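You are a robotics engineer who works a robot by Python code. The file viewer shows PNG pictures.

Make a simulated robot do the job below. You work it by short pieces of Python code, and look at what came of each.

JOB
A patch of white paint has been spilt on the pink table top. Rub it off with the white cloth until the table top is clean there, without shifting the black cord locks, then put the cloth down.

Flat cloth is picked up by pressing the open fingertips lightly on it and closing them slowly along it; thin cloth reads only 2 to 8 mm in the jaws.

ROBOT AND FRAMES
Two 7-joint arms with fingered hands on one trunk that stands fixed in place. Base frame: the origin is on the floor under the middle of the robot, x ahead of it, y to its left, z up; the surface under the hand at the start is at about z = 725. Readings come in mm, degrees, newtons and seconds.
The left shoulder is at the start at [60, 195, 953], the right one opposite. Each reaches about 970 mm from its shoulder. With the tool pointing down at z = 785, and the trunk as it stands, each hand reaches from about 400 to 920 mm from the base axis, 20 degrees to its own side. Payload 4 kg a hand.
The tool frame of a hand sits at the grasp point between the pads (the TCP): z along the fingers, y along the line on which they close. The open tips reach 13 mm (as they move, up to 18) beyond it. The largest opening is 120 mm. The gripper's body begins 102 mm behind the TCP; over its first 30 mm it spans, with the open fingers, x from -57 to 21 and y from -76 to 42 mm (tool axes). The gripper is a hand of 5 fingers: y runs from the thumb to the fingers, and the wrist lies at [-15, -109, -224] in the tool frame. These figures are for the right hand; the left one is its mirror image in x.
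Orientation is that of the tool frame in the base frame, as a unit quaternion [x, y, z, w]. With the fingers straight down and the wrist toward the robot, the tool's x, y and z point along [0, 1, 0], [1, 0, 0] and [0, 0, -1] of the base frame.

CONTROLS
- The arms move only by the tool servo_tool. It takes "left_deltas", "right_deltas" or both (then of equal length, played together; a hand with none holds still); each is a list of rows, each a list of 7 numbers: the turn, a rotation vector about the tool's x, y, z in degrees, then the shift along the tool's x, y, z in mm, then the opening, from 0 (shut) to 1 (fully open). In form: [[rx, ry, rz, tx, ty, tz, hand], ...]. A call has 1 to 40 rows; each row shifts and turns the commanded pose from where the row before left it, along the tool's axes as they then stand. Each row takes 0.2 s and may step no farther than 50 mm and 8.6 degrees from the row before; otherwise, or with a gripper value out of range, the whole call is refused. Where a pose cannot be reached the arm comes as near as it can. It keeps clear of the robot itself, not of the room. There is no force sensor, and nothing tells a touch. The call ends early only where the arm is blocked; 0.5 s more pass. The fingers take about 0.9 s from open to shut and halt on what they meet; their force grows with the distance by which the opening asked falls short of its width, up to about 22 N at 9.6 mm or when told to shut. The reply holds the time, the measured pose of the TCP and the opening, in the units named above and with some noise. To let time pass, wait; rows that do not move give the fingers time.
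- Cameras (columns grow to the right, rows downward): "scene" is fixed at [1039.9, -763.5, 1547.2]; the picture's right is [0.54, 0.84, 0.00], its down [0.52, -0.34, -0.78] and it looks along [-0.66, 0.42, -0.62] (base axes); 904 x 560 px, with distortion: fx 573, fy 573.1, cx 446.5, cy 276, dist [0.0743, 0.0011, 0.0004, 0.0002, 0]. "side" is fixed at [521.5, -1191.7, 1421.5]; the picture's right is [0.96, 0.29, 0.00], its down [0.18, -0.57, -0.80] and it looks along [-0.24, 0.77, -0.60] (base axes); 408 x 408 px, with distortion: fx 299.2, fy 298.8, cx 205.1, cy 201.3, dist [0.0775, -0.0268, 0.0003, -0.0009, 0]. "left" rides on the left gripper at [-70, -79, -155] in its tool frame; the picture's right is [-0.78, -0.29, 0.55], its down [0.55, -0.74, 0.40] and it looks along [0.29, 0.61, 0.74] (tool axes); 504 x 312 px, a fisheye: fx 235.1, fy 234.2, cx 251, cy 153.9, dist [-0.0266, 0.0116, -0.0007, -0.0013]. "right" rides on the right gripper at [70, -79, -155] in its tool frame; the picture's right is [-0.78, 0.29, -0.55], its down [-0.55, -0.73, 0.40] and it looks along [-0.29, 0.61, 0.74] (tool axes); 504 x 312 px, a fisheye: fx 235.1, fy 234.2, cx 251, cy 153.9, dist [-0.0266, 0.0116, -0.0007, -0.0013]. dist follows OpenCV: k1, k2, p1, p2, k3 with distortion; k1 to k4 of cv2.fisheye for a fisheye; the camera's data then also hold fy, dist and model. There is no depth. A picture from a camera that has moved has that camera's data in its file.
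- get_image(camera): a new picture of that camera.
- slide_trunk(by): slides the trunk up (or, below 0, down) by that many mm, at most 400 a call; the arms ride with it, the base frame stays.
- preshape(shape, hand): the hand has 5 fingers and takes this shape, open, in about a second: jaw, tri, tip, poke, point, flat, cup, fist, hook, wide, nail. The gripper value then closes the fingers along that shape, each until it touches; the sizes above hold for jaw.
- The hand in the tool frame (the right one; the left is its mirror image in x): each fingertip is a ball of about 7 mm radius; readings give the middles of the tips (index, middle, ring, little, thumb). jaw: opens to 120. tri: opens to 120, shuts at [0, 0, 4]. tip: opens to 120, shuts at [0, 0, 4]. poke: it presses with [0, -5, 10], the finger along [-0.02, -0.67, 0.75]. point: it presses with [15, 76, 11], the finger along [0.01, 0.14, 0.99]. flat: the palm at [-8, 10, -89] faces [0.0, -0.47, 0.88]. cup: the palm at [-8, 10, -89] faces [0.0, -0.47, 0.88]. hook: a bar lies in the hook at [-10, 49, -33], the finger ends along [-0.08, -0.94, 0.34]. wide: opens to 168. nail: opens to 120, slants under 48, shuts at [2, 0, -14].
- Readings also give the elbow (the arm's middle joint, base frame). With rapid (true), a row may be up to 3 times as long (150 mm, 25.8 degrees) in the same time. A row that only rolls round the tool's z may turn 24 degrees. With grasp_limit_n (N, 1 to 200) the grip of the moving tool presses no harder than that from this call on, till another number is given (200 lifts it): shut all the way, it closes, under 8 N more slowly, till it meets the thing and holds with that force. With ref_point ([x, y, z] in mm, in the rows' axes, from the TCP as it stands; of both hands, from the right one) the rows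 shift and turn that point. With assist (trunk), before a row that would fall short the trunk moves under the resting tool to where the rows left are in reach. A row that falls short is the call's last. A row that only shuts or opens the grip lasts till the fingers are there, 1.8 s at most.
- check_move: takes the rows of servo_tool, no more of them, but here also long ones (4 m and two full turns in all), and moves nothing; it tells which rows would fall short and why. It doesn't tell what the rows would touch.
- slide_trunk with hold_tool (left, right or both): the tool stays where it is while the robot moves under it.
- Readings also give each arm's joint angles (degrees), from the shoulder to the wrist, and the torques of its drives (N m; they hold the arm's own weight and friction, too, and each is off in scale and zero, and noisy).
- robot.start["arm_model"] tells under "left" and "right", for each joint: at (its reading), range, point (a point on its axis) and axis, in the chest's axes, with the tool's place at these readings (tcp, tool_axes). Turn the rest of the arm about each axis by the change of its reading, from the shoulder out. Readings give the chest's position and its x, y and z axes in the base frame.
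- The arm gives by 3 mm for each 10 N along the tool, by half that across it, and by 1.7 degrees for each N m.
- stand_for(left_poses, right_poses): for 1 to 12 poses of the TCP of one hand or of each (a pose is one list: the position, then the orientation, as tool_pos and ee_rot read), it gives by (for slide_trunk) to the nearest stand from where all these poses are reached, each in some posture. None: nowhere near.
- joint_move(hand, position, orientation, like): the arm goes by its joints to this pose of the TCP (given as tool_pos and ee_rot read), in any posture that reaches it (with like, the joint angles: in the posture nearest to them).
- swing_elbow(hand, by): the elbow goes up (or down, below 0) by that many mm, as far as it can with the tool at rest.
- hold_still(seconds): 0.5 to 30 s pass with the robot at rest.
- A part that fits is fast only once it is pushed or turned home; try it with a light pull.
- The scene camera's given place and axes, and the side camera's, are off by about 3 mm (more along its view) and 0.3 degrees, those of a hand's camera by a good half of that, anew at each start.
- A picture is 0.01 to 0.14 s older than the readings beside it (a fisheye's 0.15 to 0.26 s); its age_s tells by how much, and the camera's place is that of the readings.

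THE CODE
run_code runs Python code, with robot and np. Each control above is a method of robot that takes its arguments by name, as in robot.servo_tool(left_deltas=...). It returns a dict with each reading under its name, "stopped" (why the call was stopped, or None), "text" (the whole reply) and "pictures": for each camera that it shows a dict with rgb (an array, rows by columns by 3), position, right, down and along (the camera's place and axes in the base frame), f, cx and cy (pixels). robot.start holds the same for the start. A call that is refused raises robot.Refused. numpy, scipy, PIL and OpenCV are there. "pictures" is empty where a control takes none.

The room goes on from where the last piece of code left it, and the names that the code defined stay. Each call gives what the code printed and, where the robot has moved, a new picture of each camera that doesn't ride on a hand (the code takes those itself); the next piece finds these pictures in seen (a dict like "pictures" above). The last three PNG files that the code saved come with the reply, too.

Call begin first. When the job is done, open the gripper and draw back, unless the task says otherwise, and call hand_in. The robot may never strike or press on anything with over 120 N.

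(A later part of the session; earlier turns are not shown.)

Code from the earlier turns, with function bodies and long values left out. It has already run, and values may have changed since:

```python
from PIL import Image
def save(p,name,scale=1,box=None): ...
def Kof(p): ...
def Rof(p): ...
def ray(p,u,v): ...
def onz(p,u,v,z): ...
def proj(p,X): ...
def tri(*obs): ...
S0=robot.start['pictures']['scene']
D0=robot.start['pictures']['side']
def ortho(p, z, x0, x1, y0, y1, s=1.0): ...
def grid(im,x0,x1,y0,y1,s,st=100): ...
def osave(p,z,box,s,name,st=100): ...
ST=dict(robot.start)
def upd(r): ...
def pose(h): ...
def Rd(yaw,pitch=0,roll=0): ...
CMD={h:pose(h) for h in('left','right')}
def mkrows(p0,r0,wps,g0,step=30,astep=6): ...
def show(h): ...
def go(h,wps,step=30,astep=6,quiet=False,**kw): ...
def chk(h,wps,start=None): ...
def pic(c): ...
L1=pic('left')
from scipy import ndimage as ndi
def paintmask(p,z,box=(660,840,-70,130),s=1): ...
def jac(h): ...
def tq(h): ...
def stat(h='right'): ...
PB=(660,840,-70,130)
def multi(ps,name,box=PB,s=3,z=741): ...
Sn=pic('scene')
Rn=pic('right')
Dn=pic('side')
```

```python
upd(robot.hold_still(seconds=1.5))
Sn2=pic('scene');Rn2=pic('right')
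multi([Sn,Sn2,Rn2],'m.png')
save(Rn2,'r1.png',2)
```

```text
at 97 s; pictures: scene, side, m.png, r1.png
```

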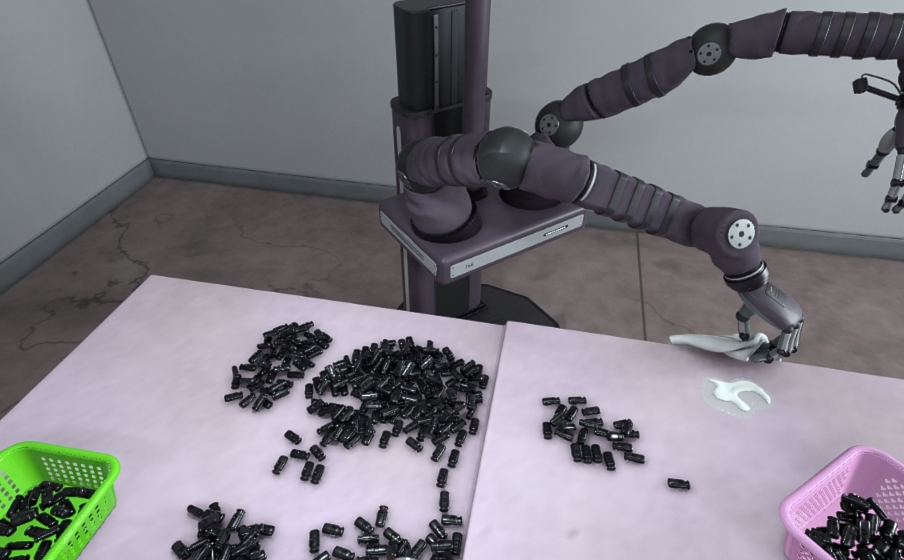

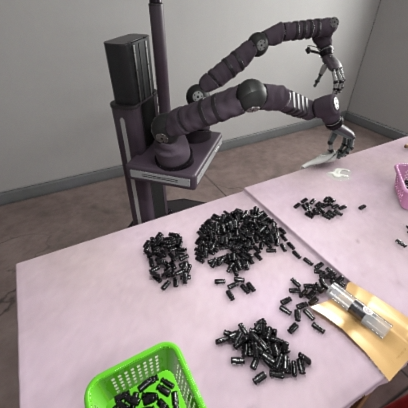

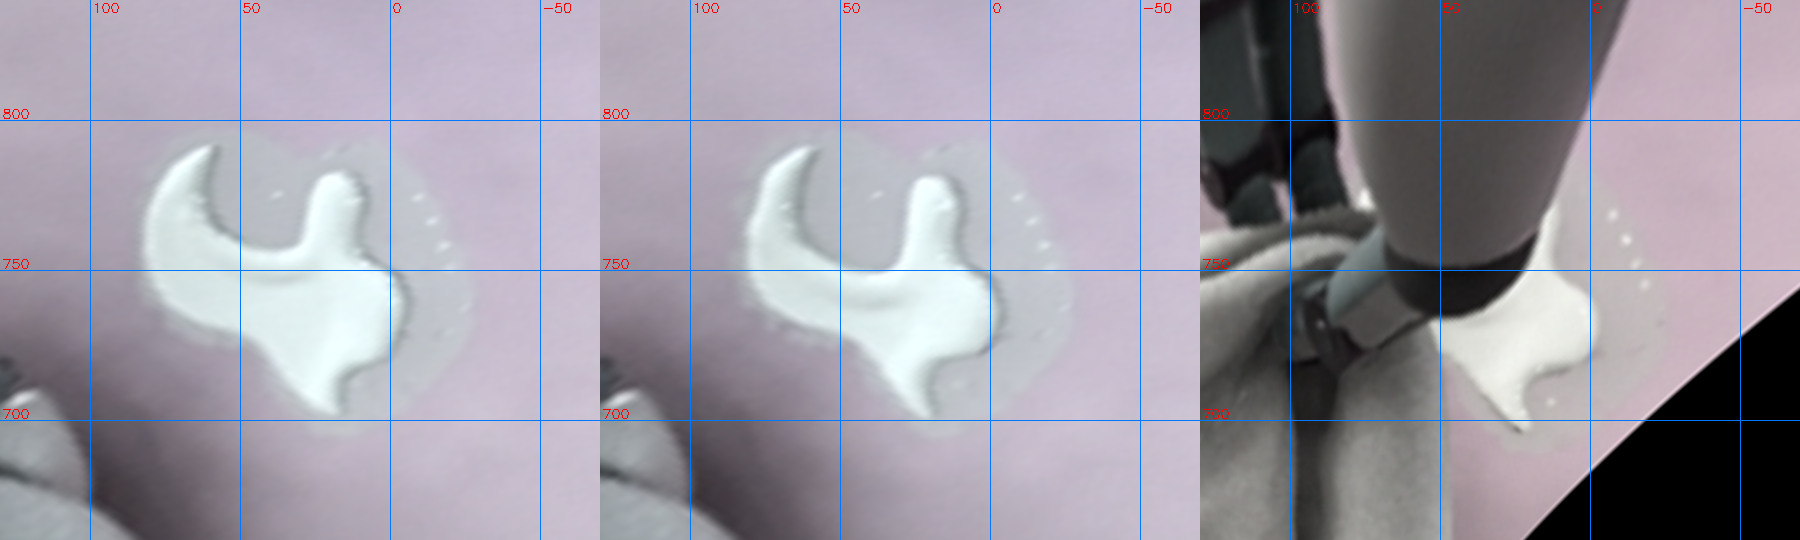

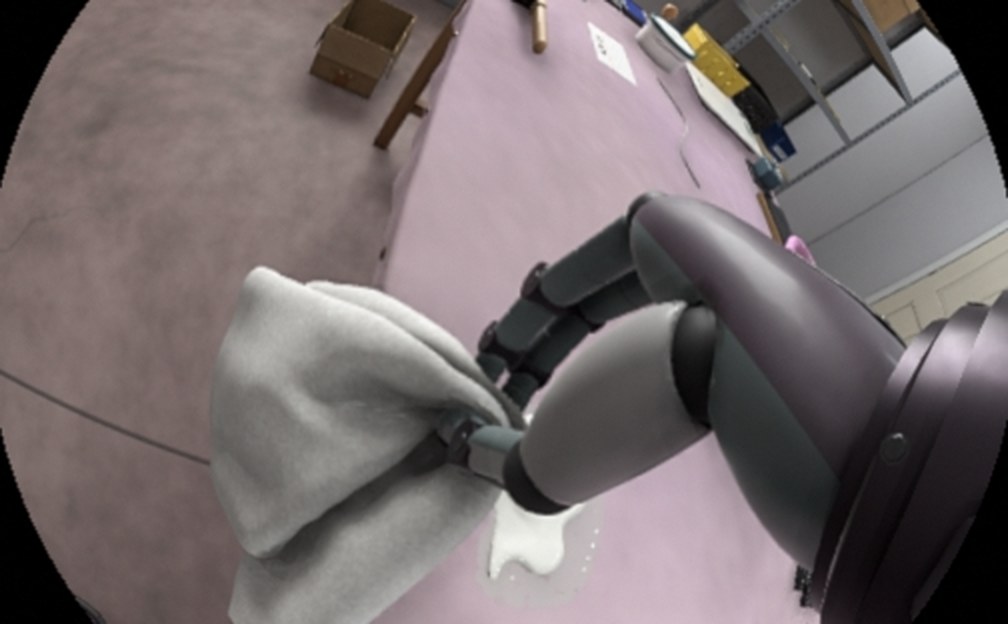

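```python
go('right',[((775,25,792),Rd(30))],step=15)
go('right',[((772,27,780),Rd(30))],step=6)
t0=tq('right')
save(pic('scene'),'s0.png',3,(540,230,904,530))
for x,y,z in ((768,29,772),(764,31,766),(760,33,761),(758,34,757),(757,35,754)):
    go('right',[((x,y,z),None)],quiet=True,step=5);stat()
    F=np.linalg.lstsq(jac('right'),tq('right')-t0,rcond=None)[0]
    if F[2]<-7: break
print(ST['right_fingertips'])
save(pic('right'),'r1.png',2)
save(pic('scene'),'s.png',4,(600,270,880,490))
```

```text
right t 98.5 pos [776.4  24.3 792.2] err [ 1.4 -0.7  0.2] aerr [0.2 0.  0.4] open 4.0 stop None
right t 99.7 pos [774.1  26.8 781.8] err [ 2.1 -0.2  1.8] aerr [-0.  -0.   0.4] open 4.0 stop None
cmd [768.  29. 772.] pos [769.6, 26.2, 772.1] F [ 1.3  1.3 -1.9] open 4.0 aerr [ 0.1 -0.1  0.5]
cmd [764.  31. 766.] pos [766.1, 29.6, 767.9] F [-1.8  0.5 -2.9] open 4.0 aerr [ 0.  -0.2  0.4]
cmd [760.  33. 761.] pos [764.2, 31.3, 764.7] F [-4.   2.2 -6.2] open 4.4 aerr [-0.1 -0.1  0.5]
cmd [758.  34. 757.] pos [762.0, 31.0, 763.9] F [-6.3  2.2 -8.9] open 4.4 aerr [-0.4 -0.2  0.5]
[[5.3, 11.9, 5.3], [-10.8, 7.7, 4.6], [-28.4, 2.3, -0.2], [-42.9, 6.0, -14.6], [5.9, -7.7, 3.2]]
at 106 s; pictures: scene, side, s0.png, r1.png, s.png
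```

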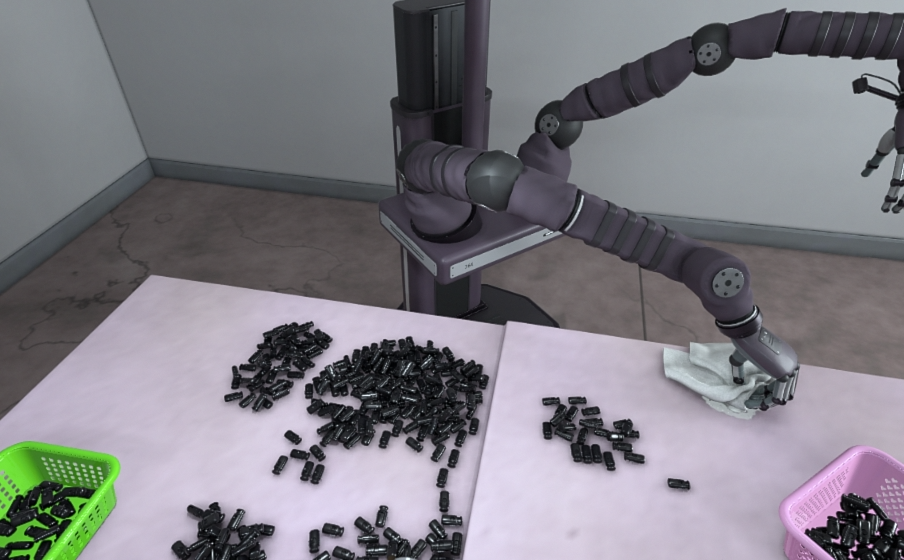

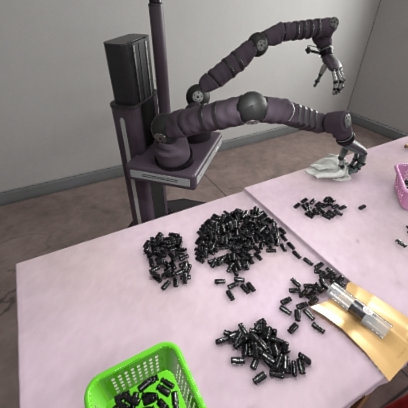

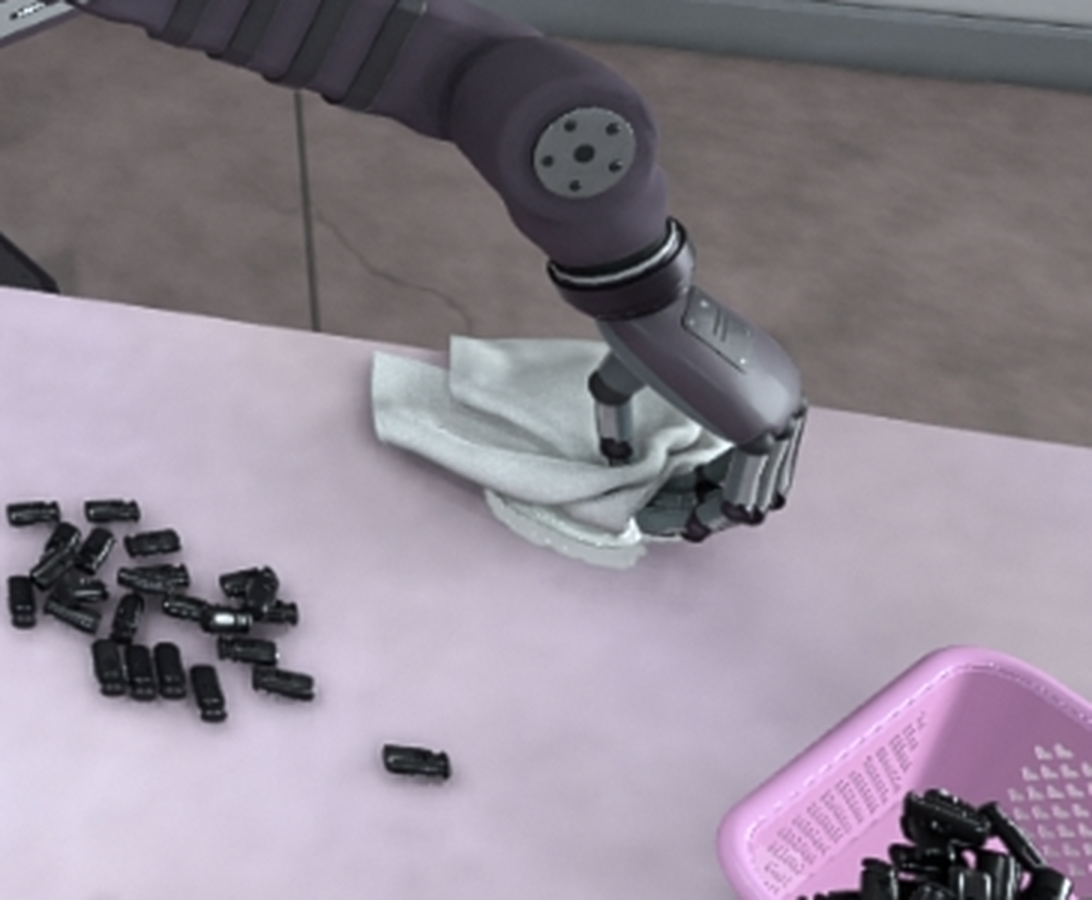

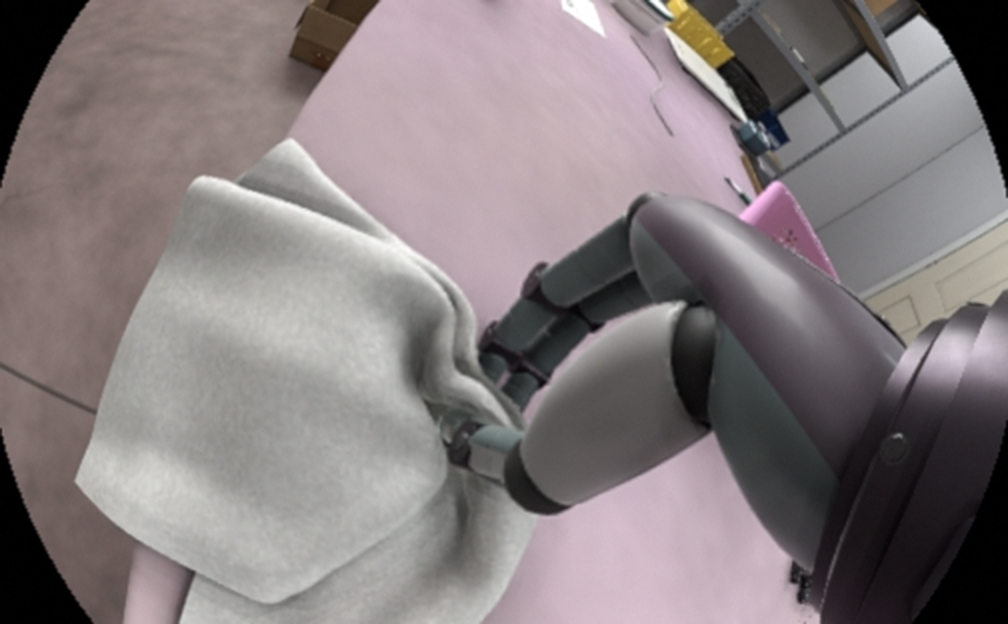

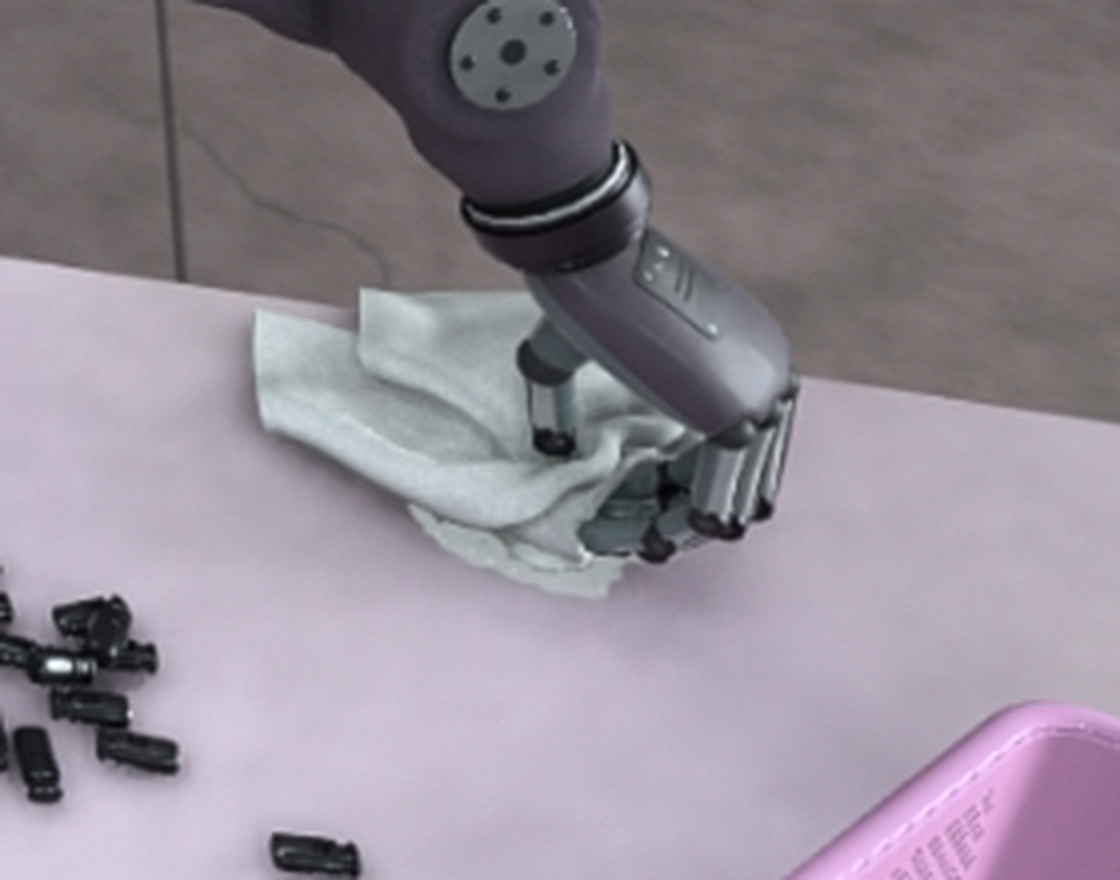

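```python
Sn=pic('scene');print(onz(Sn,664,375,750),onz(Sn,663,348,750))
zw=757
go('right',[((805,30,zw),None),((805,12,zw),None),((725,12,zw),None)],step=12,quiet=True);stat()
go('right',[((725,-5,zw),None),((805,-5,zw),None)],step=12,quiet=True);stat()
print(ST['right_fingertips'])
Sn=pic('scene')
save(pic('right'),'r1.png',2)
save(Sn,'s.png',3,(540,270,904,530))
osave(Sn,741,(520,980,-300,220),2,'o1.png',50)
```

```text
[657.43060092 -46.50075663 750.        ] [610.5656315    5.68475246 750.        ]
cmd [725.  12. 757.] pos [726.2, 12.0, 759.1] F [-1.1  0.4 -5.4] open 4.1 aerr [-0.1 -0.1  0.5]
cmd [805.  -5. 757.] pos [806.3, -3.5, 758.3] F [ 1.7 -0.2 -2.8] open 4.1 aerr [0.2 0.  0.3]
[[5.2, 12.5, 5.8], [-10.8, 7.7, 4.6], [-28.4, 2.3, -0.2], [-42.9, 6.0, -14.6], [5.9, -7.7, 3.2]]
at 117 s; pictures: scene, side, r1.png, s.png, o1.png
```

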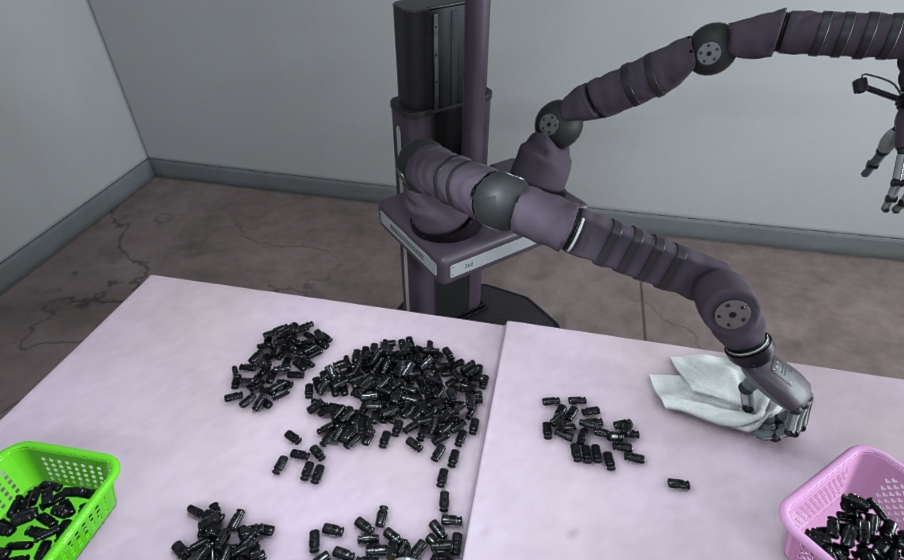

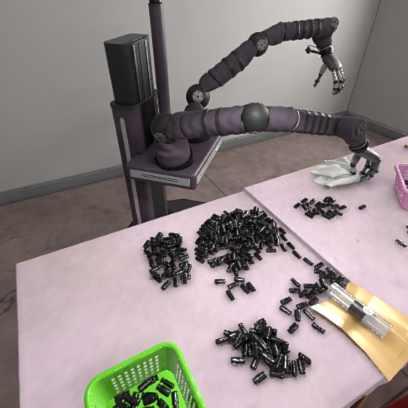

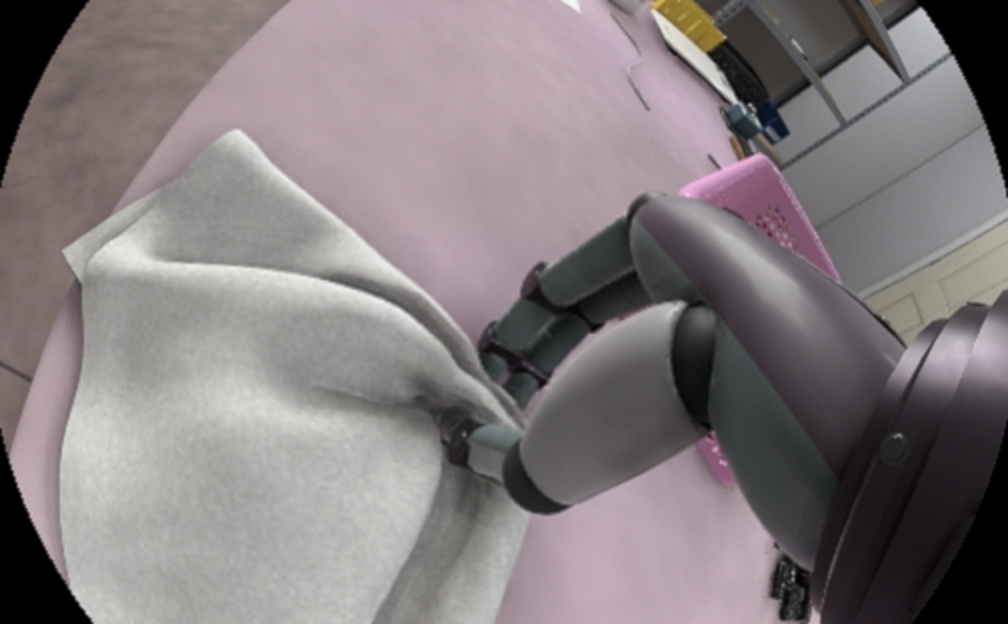

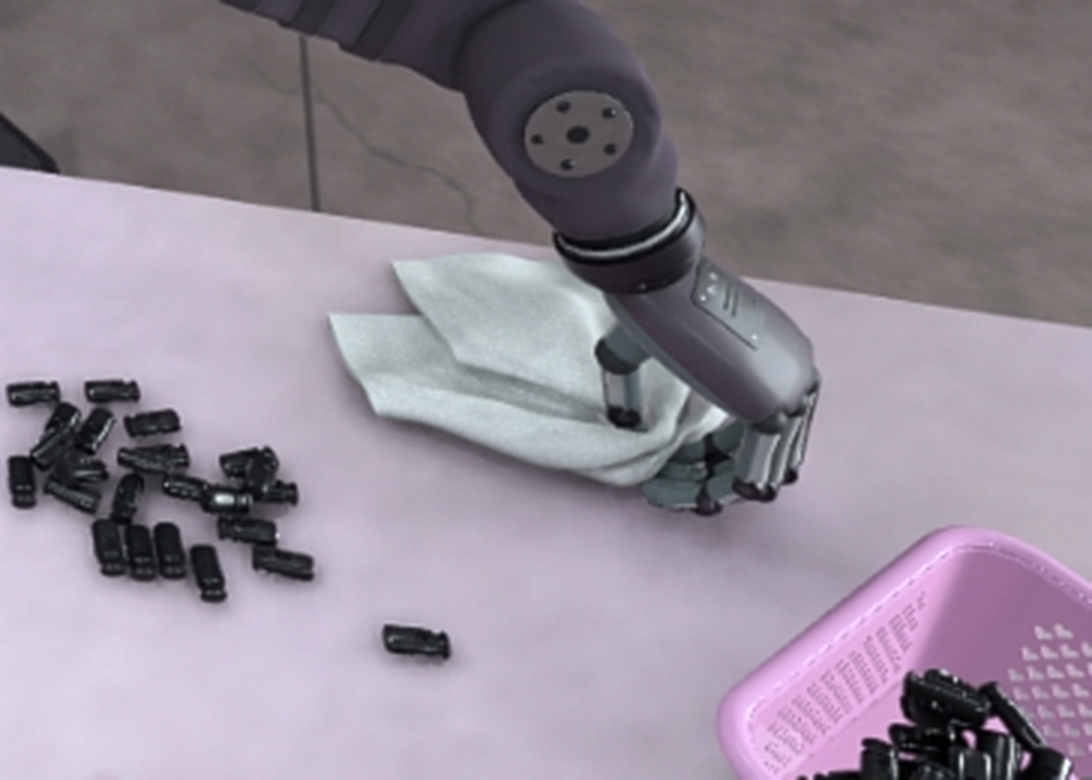

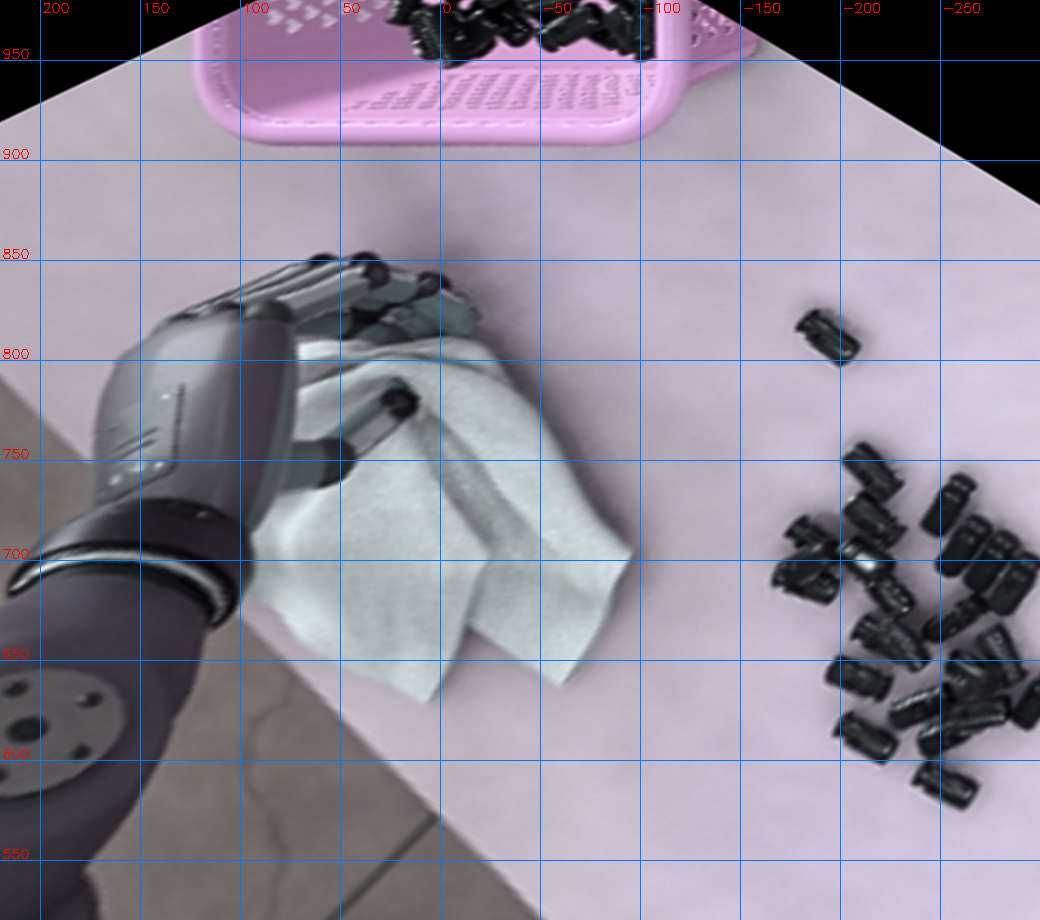

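```python
Rw=Rd(0,-6,-6)
chk('right',[((800,0,755),Rw),((820,90,755),Rw),((770,110,755),Rw),((690,0,755),Rw)])
go('right',[((800,0,757),Rw)],step=10,astep=3,quiet=True);stat()
go('right',[((715,80,756),Rw)],step=12,quiet=True);stat()
Sn=pic('scene')
save(pic('right'),'r1.png',2)
save(Sn,'s.png',3,(540,270,904,530))
osave(Sn,741,(520,980,-300,220),2,'o1.png',50)
```

```text
every row is in reach
right fingertips at the last pose, as now bent (base frame): [[705.0, 4.0, 750.0], [700.0, -11.0, 753.0], [695.0, -28.0, 758.0], [696.0, -41.0, 775.0], [684.0, 5.0, 751.0]]
cmd [800.  -0. 757.] pos [801.6, 0.4, 759.3] F [ 4.8 -0.3 -4.6] open 4.1 aerr [-0.1 -0.3  0.3]
cmd [715.  80. 756.] pos [719.2, 78.5, 758.3] F [-0.2  1.7 -8.6] open 4.1 aerr [-0.4 -0.4  0.5]
at 124 s; pictures: scene, side, r1.png, s.png, o1.png
```

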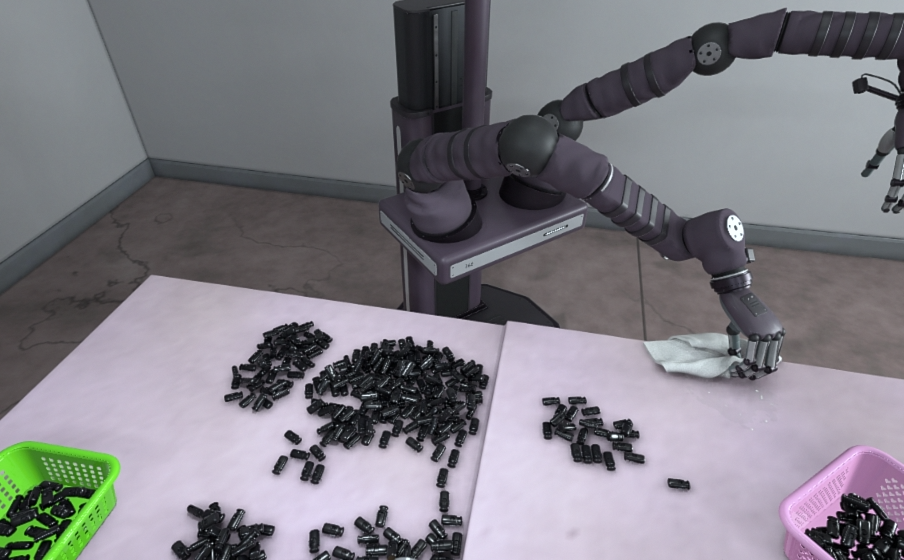

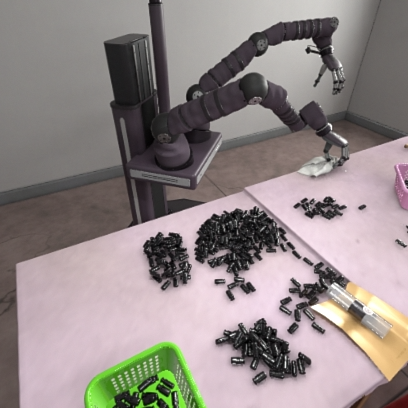

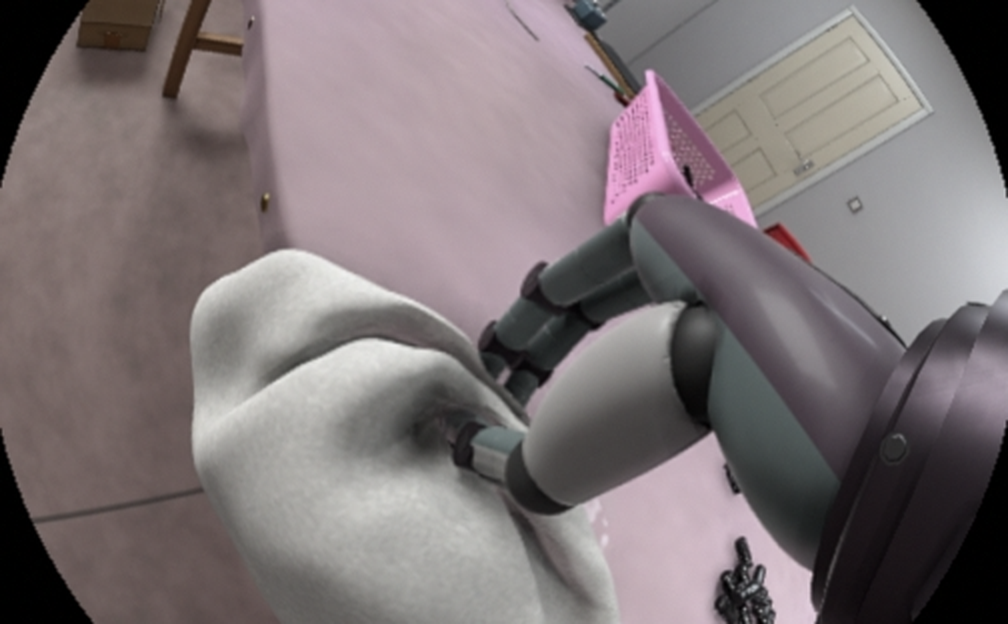

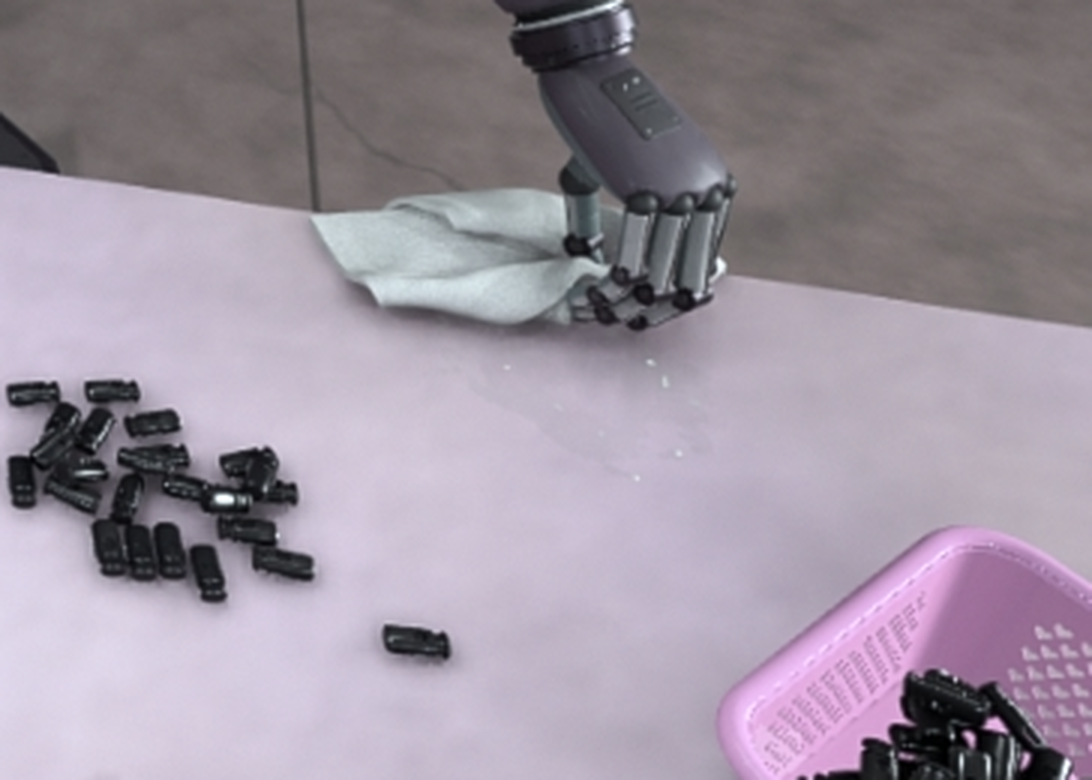

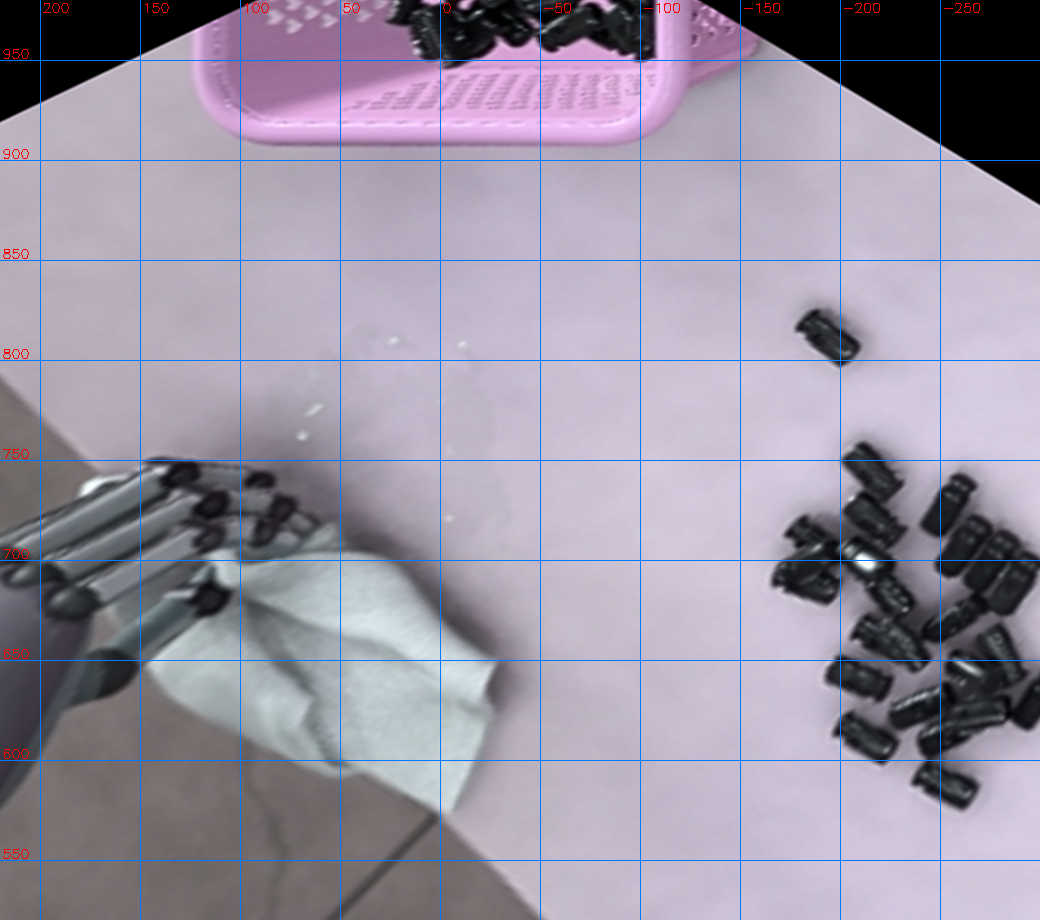

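```python
MB=(540,900,-260,60)
o0=ortho(S0,745,*MB,1).astype(float)
lockm=o0.mean(2)<80
lockm[:, :200]=False
lockd=ndi.distance_transform_edt(~lockm)
def clear():
    p=pic('scene');o=ortho(p,745,*MB,1).astype(float)
    g=o[...,1]-0.5*(o[...,0]+o[...,2])
    m=ndi.binary_opening((g>0)&(o.mean(2)>120),iterations=2)&(lockd>4)
    return (round(float(lockd[m].min()),0) if m.any() else 999),p
def uv(u,v,z): return ((u+v)/2**.5,(u-v)/2**.5,z)
print(clear()[0])
zw=753.5
go('right',[(uv(570,455,zw),None),(uv(630,455,zw),None)],step=14,quiet=True);stat()
for u,v1 in ((630,545),(616,560),(602,572),(588,585),(574,595),(560,595)):
    go('right',[(uv(u,455,zw),None),(uv(u,v1,zw),None)],step=16,quiet=True);stat()
    c,p=clear();print(u,'clear',c)
    if c<40 or ST['stopped'] or ST['right_opening']<2: break
    if u!=560: go('right',[(uv(u-7,v1,zw),None),(uv(u-7,455,zw),None)],step=16,quiet=True)
print(ST['right_fingertips'])
save(pic('right'),'r1.png',2)
osave(p,741,(520,980,-300,220),2,'o1.png',50)
```

```text
149.0
cmd [767.2 123.7 753.5] pos [767.0, 122.0, 757.2] F [ 4.6  2.1 -6.9] open 4.2 aerr [-0.1 -0.4  0.3]
cmd [830.9  60.1 753.5] pos [828.9, 63.5, 757.3] F [ 3.9 -4.7 -5.2] open 4.2 aerr [ 0.2 -0.   0.1]
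630 clear 4.0
[[5.2, 12.5, 5.8], [-11.2, 9.5, 4.5], [-27.5, 2.8, -0.4], [-42.9, 6.0, -14.6], [4.0, -7.7, 3.2]]
at 130 s; pictures: scene, side, r1.png, o1.png
```

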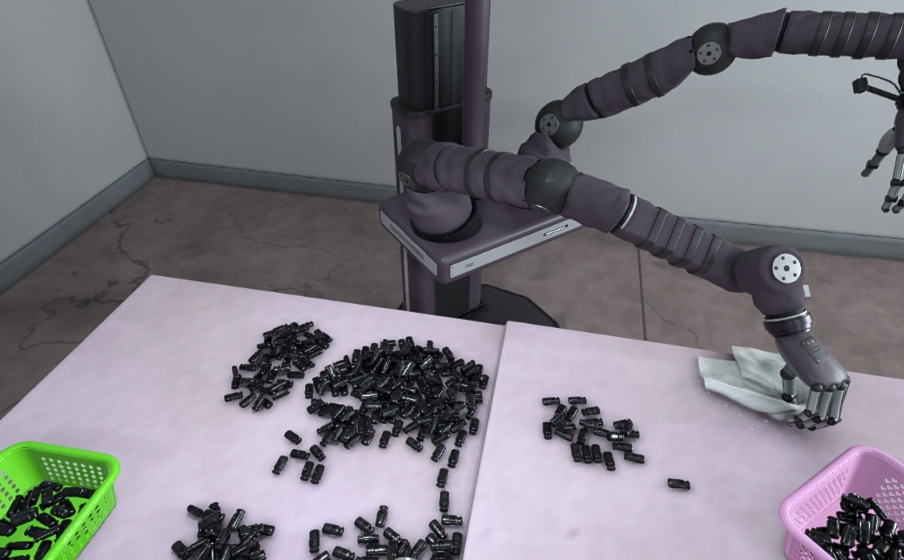

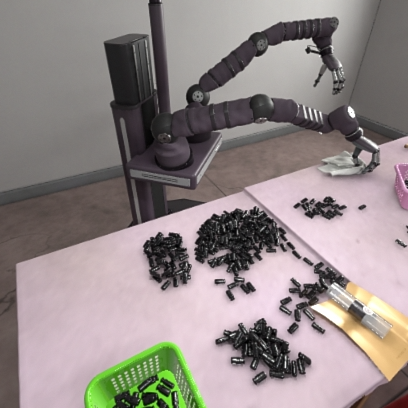

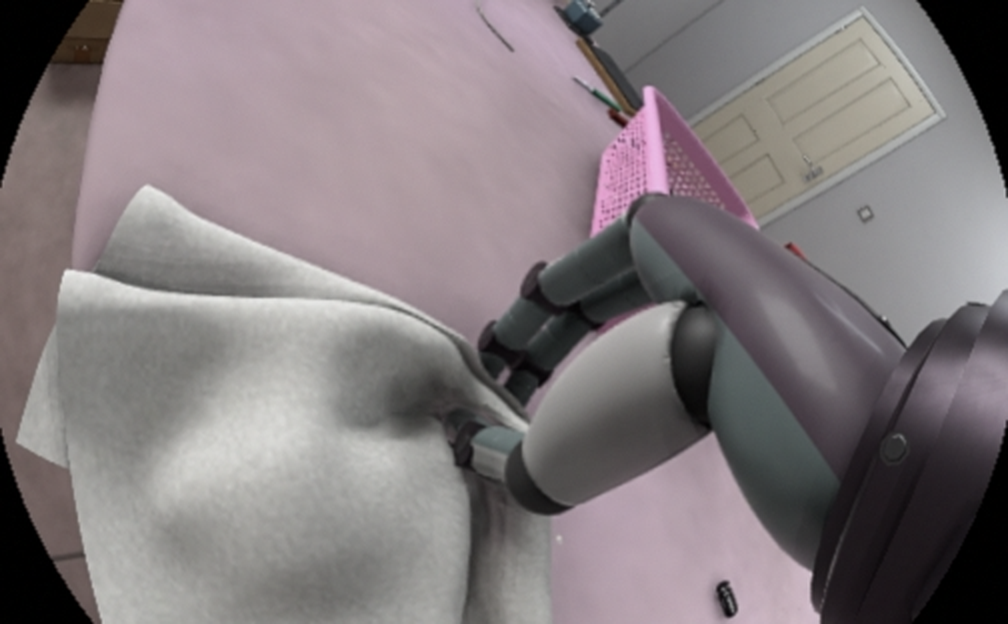

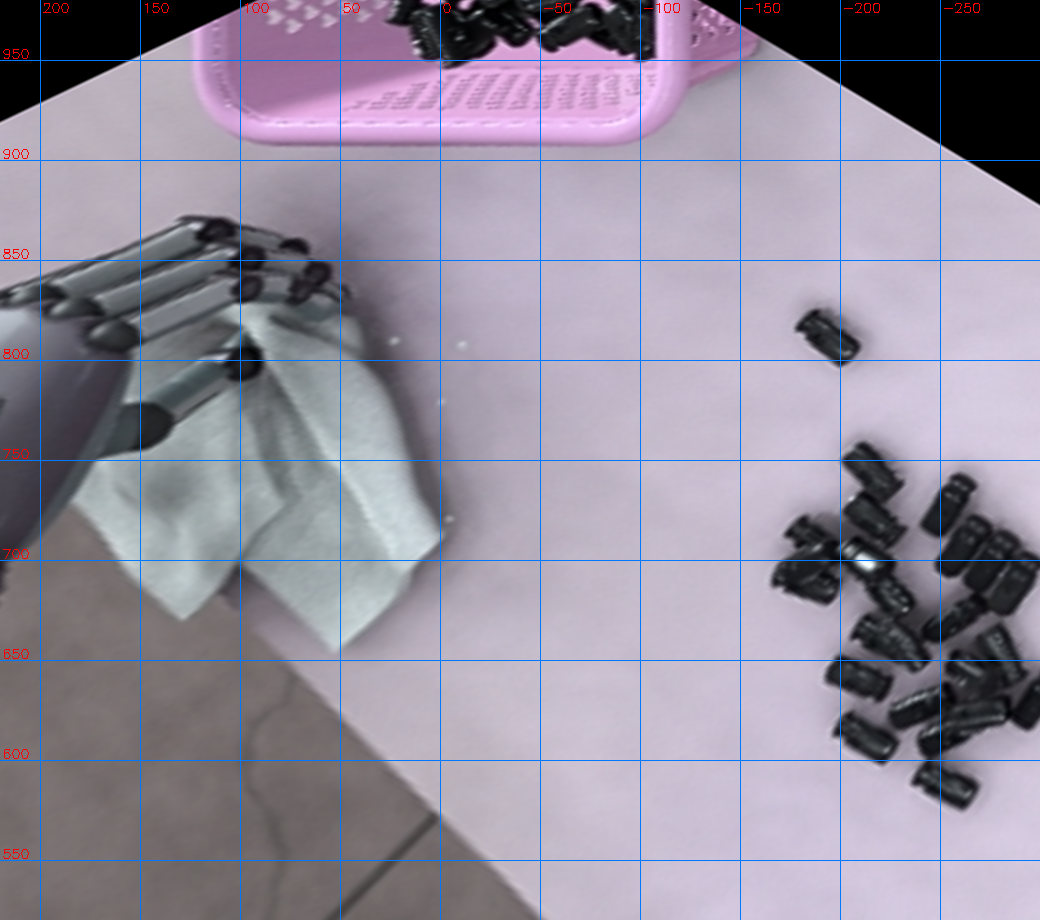

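```python
def clear():
    p=pic('scene');o=ortho(p,745,*MB,1).astype(float)
    g=o[...,1]-0.5*(o[...,0]+o[...,2])
    m=ndi.binary_opening((g>0)&(o.mean(2)>120),iterations=2)
    lab,n=ndi.label(m);sz=np.bincount(lab.ravel());m=m&(sz[lab]>400)
    return (round(float(lockd[m].min()),0) if m.any() else 999),p
print(clear()[0])
def strokes(lst,v0=455,zw=753.5):
    for u,v1 in lst:
        go('right',[(uv(u+7,(CMD['right'][0][0]-CMD['right'][0][1])/2**.5,zw),None),(uv(u+7,v0,zw),None),(uv(u,v0,zw),None),(uv(u,v1,zw),None)],step=16,quiet=True);stat()
        c,p=clear();print(u,'clear',c)
        if c<45 or ST['stopped'] or ST['right_opening']<2: break
    return p
p=strokes(((616,560),(602,572),(588,585),(574,595),(560,595),(546,590)))
print(ST['right_fingertips'])
save(pic('right'),'r1.png',2)
osave(p,741,(520,980,-300,220),2,'o1.png',50)
```

```text
170.0
cmd [831.6  39.6 753.5] pos [831.8, 43.2, 757.8] F [ 4.3 -4.8 -6.4] open 4.2 aerr [-0. -0. -0.]
616 clear 150.0
cmd [830.1  21.2 753.5] pos [830.2, 22.9, 758.3] F [ 5.4 -3.9 -5.9] open 4.2 aerr [-0.  -0.   0.1]
602 clear 132.0
cmd [829.4   2.1 753.5] pos [829.9, 4.2, 757.7] F [ 5.8 -3.7 -6.1] open 4.2 aerr [-0.  -0.   0.1]
588 clear 114.0
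cmd [826.6 -14.8 753.5] pos [827.4, -10.7, 756.8] F [ 6.  -3.7 -7.6] open 4.2 aerr [-0.  -0.   0.1]
574 clear 96.0
cmd [816.7 -24.7 753.5] pos [817.9, -20.8, 757.6] F [ 3.6 -4.8 -7. ] open 4.2 aerr [-0.1  0.1 -0. ]
560 clear 84.0
cmd [803.3 -31.1 753.5] pos [801.4, -27.3, 757.9] F [ 7.7 -2.8 -7.8] open 4.2 aerr [-0. -0. -0.]
546 clear 77.0
[[5.2, 12.5, 5.8], [-11.2, 9.5, 4.5], [-27.5, 2.8, -0.4], [-42.9, 6.0, -14.6], [4.0, -7.7, 3.2]]
at 157 s; pictures: scene, side, r1.png, o1.png
```

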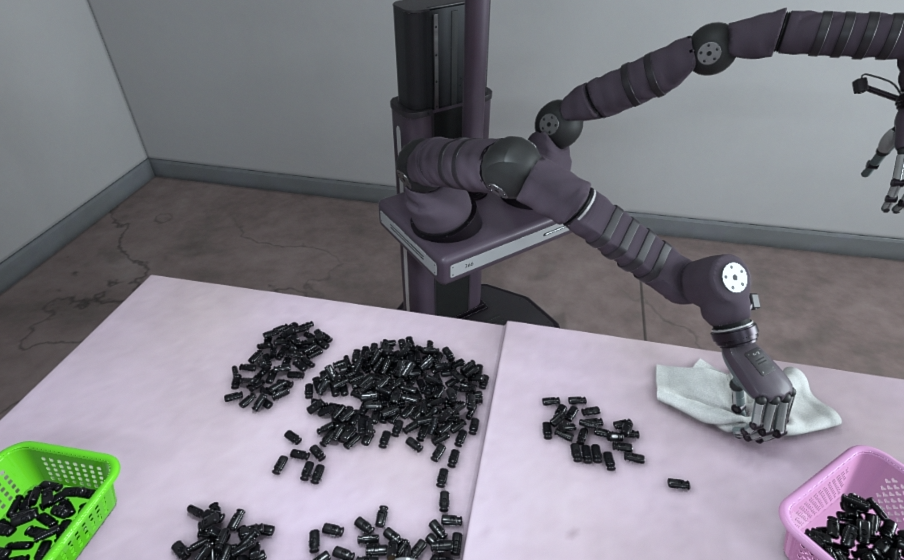

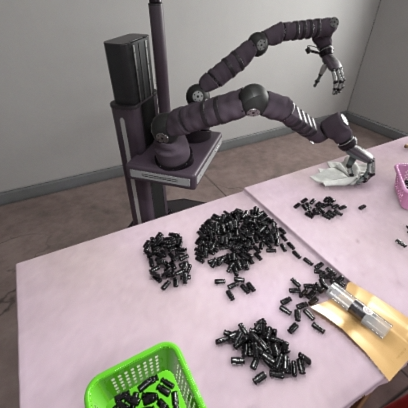

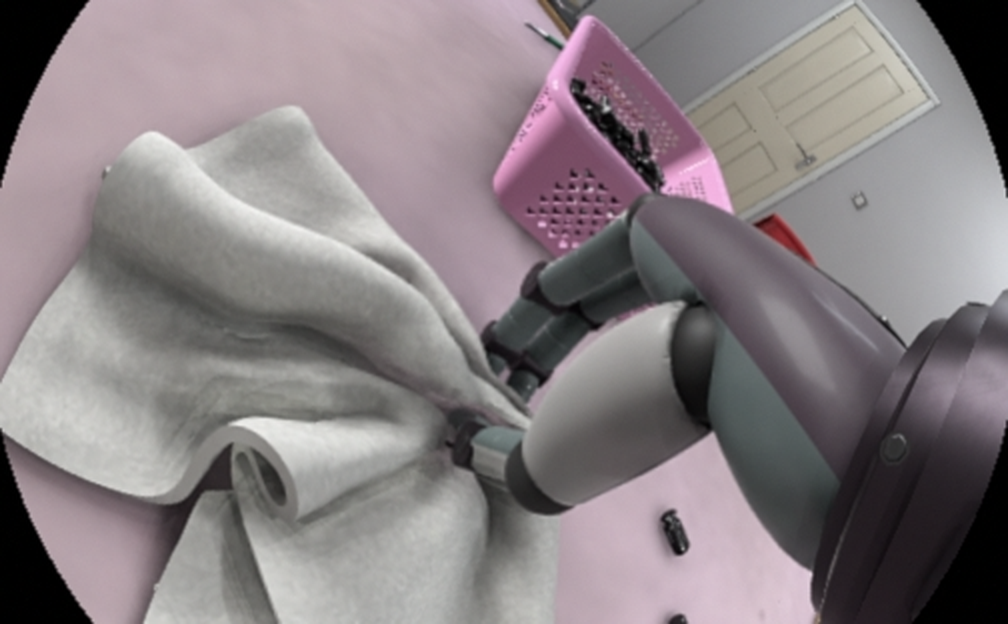

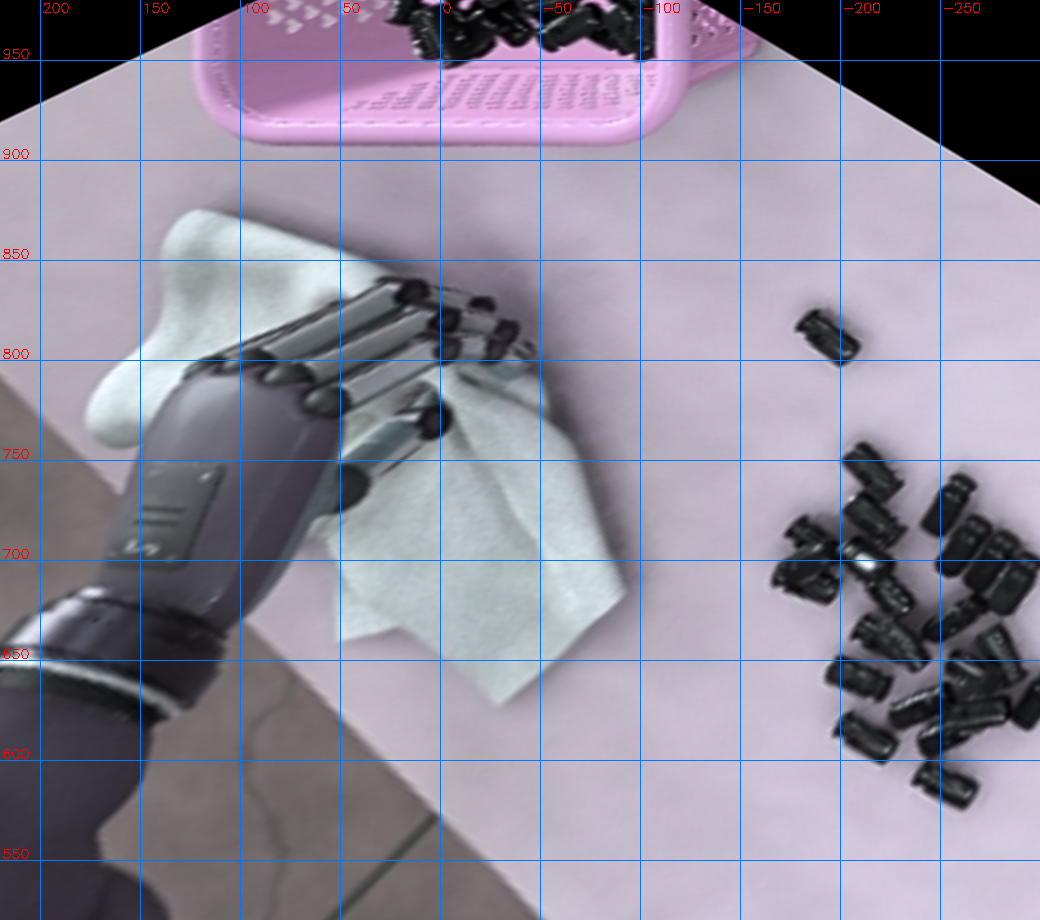

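```python
p=strokes(((532,582),(518,572),(504,562),(490,550),(476,530)))
print(ST['right_fingertips'])
save(pic('right'),'r1.png',2)
osave(p,741,(520,980,-300,220),2,'o1.png',50)
```

```text
cmd [787.7 -35.4 753.5] pos [787.1, -31.5, 757.7] F [ 6.4 -4.1 -9.2] open 4.2 aerr [-0.1  0.1 -0. ]
532 clear 73.0
cmd [770.7 -38.2 753.5] pos [770.4, -35.4, 757.2] F [  5.8  -4.4 -10. ] open 4.2 aerr [-0.1  0.1 -0. ]
518 clear 80.0
cmd [753.8 -41.  753.5] pos [753.1, -37.8, 758.1] F [  9.4  -2.3 -12. ] open 4.2 aerr [-0.1  0.1 -0. ]
504 clear 85.0
cmd [735.4 -42.4 753.5] pos [734.4, -38.9, 757.5] F [  8.9  -3.  -13.4] open 4.2 aerr [-0.1  0.1 -0.1]
490 clear 91.0
cmd [711.3 -38.2 753.5] pos [711.1, -34.3, 757.5] F [ 10.2  -2.8 -15.3] open 4.2 aerr [-0.   0.  -0.1]
476 clear 98.0
[[5.2, 12.5, 5.8], [-11.2, 9.5, 4.5], [-27.5, 2.8, -0.4], [-42.9, 6.0, -14.6], [4.0, -7.7, 3.2]]
at 177 s; pictures: scene, side, r1.png, o1.png
```

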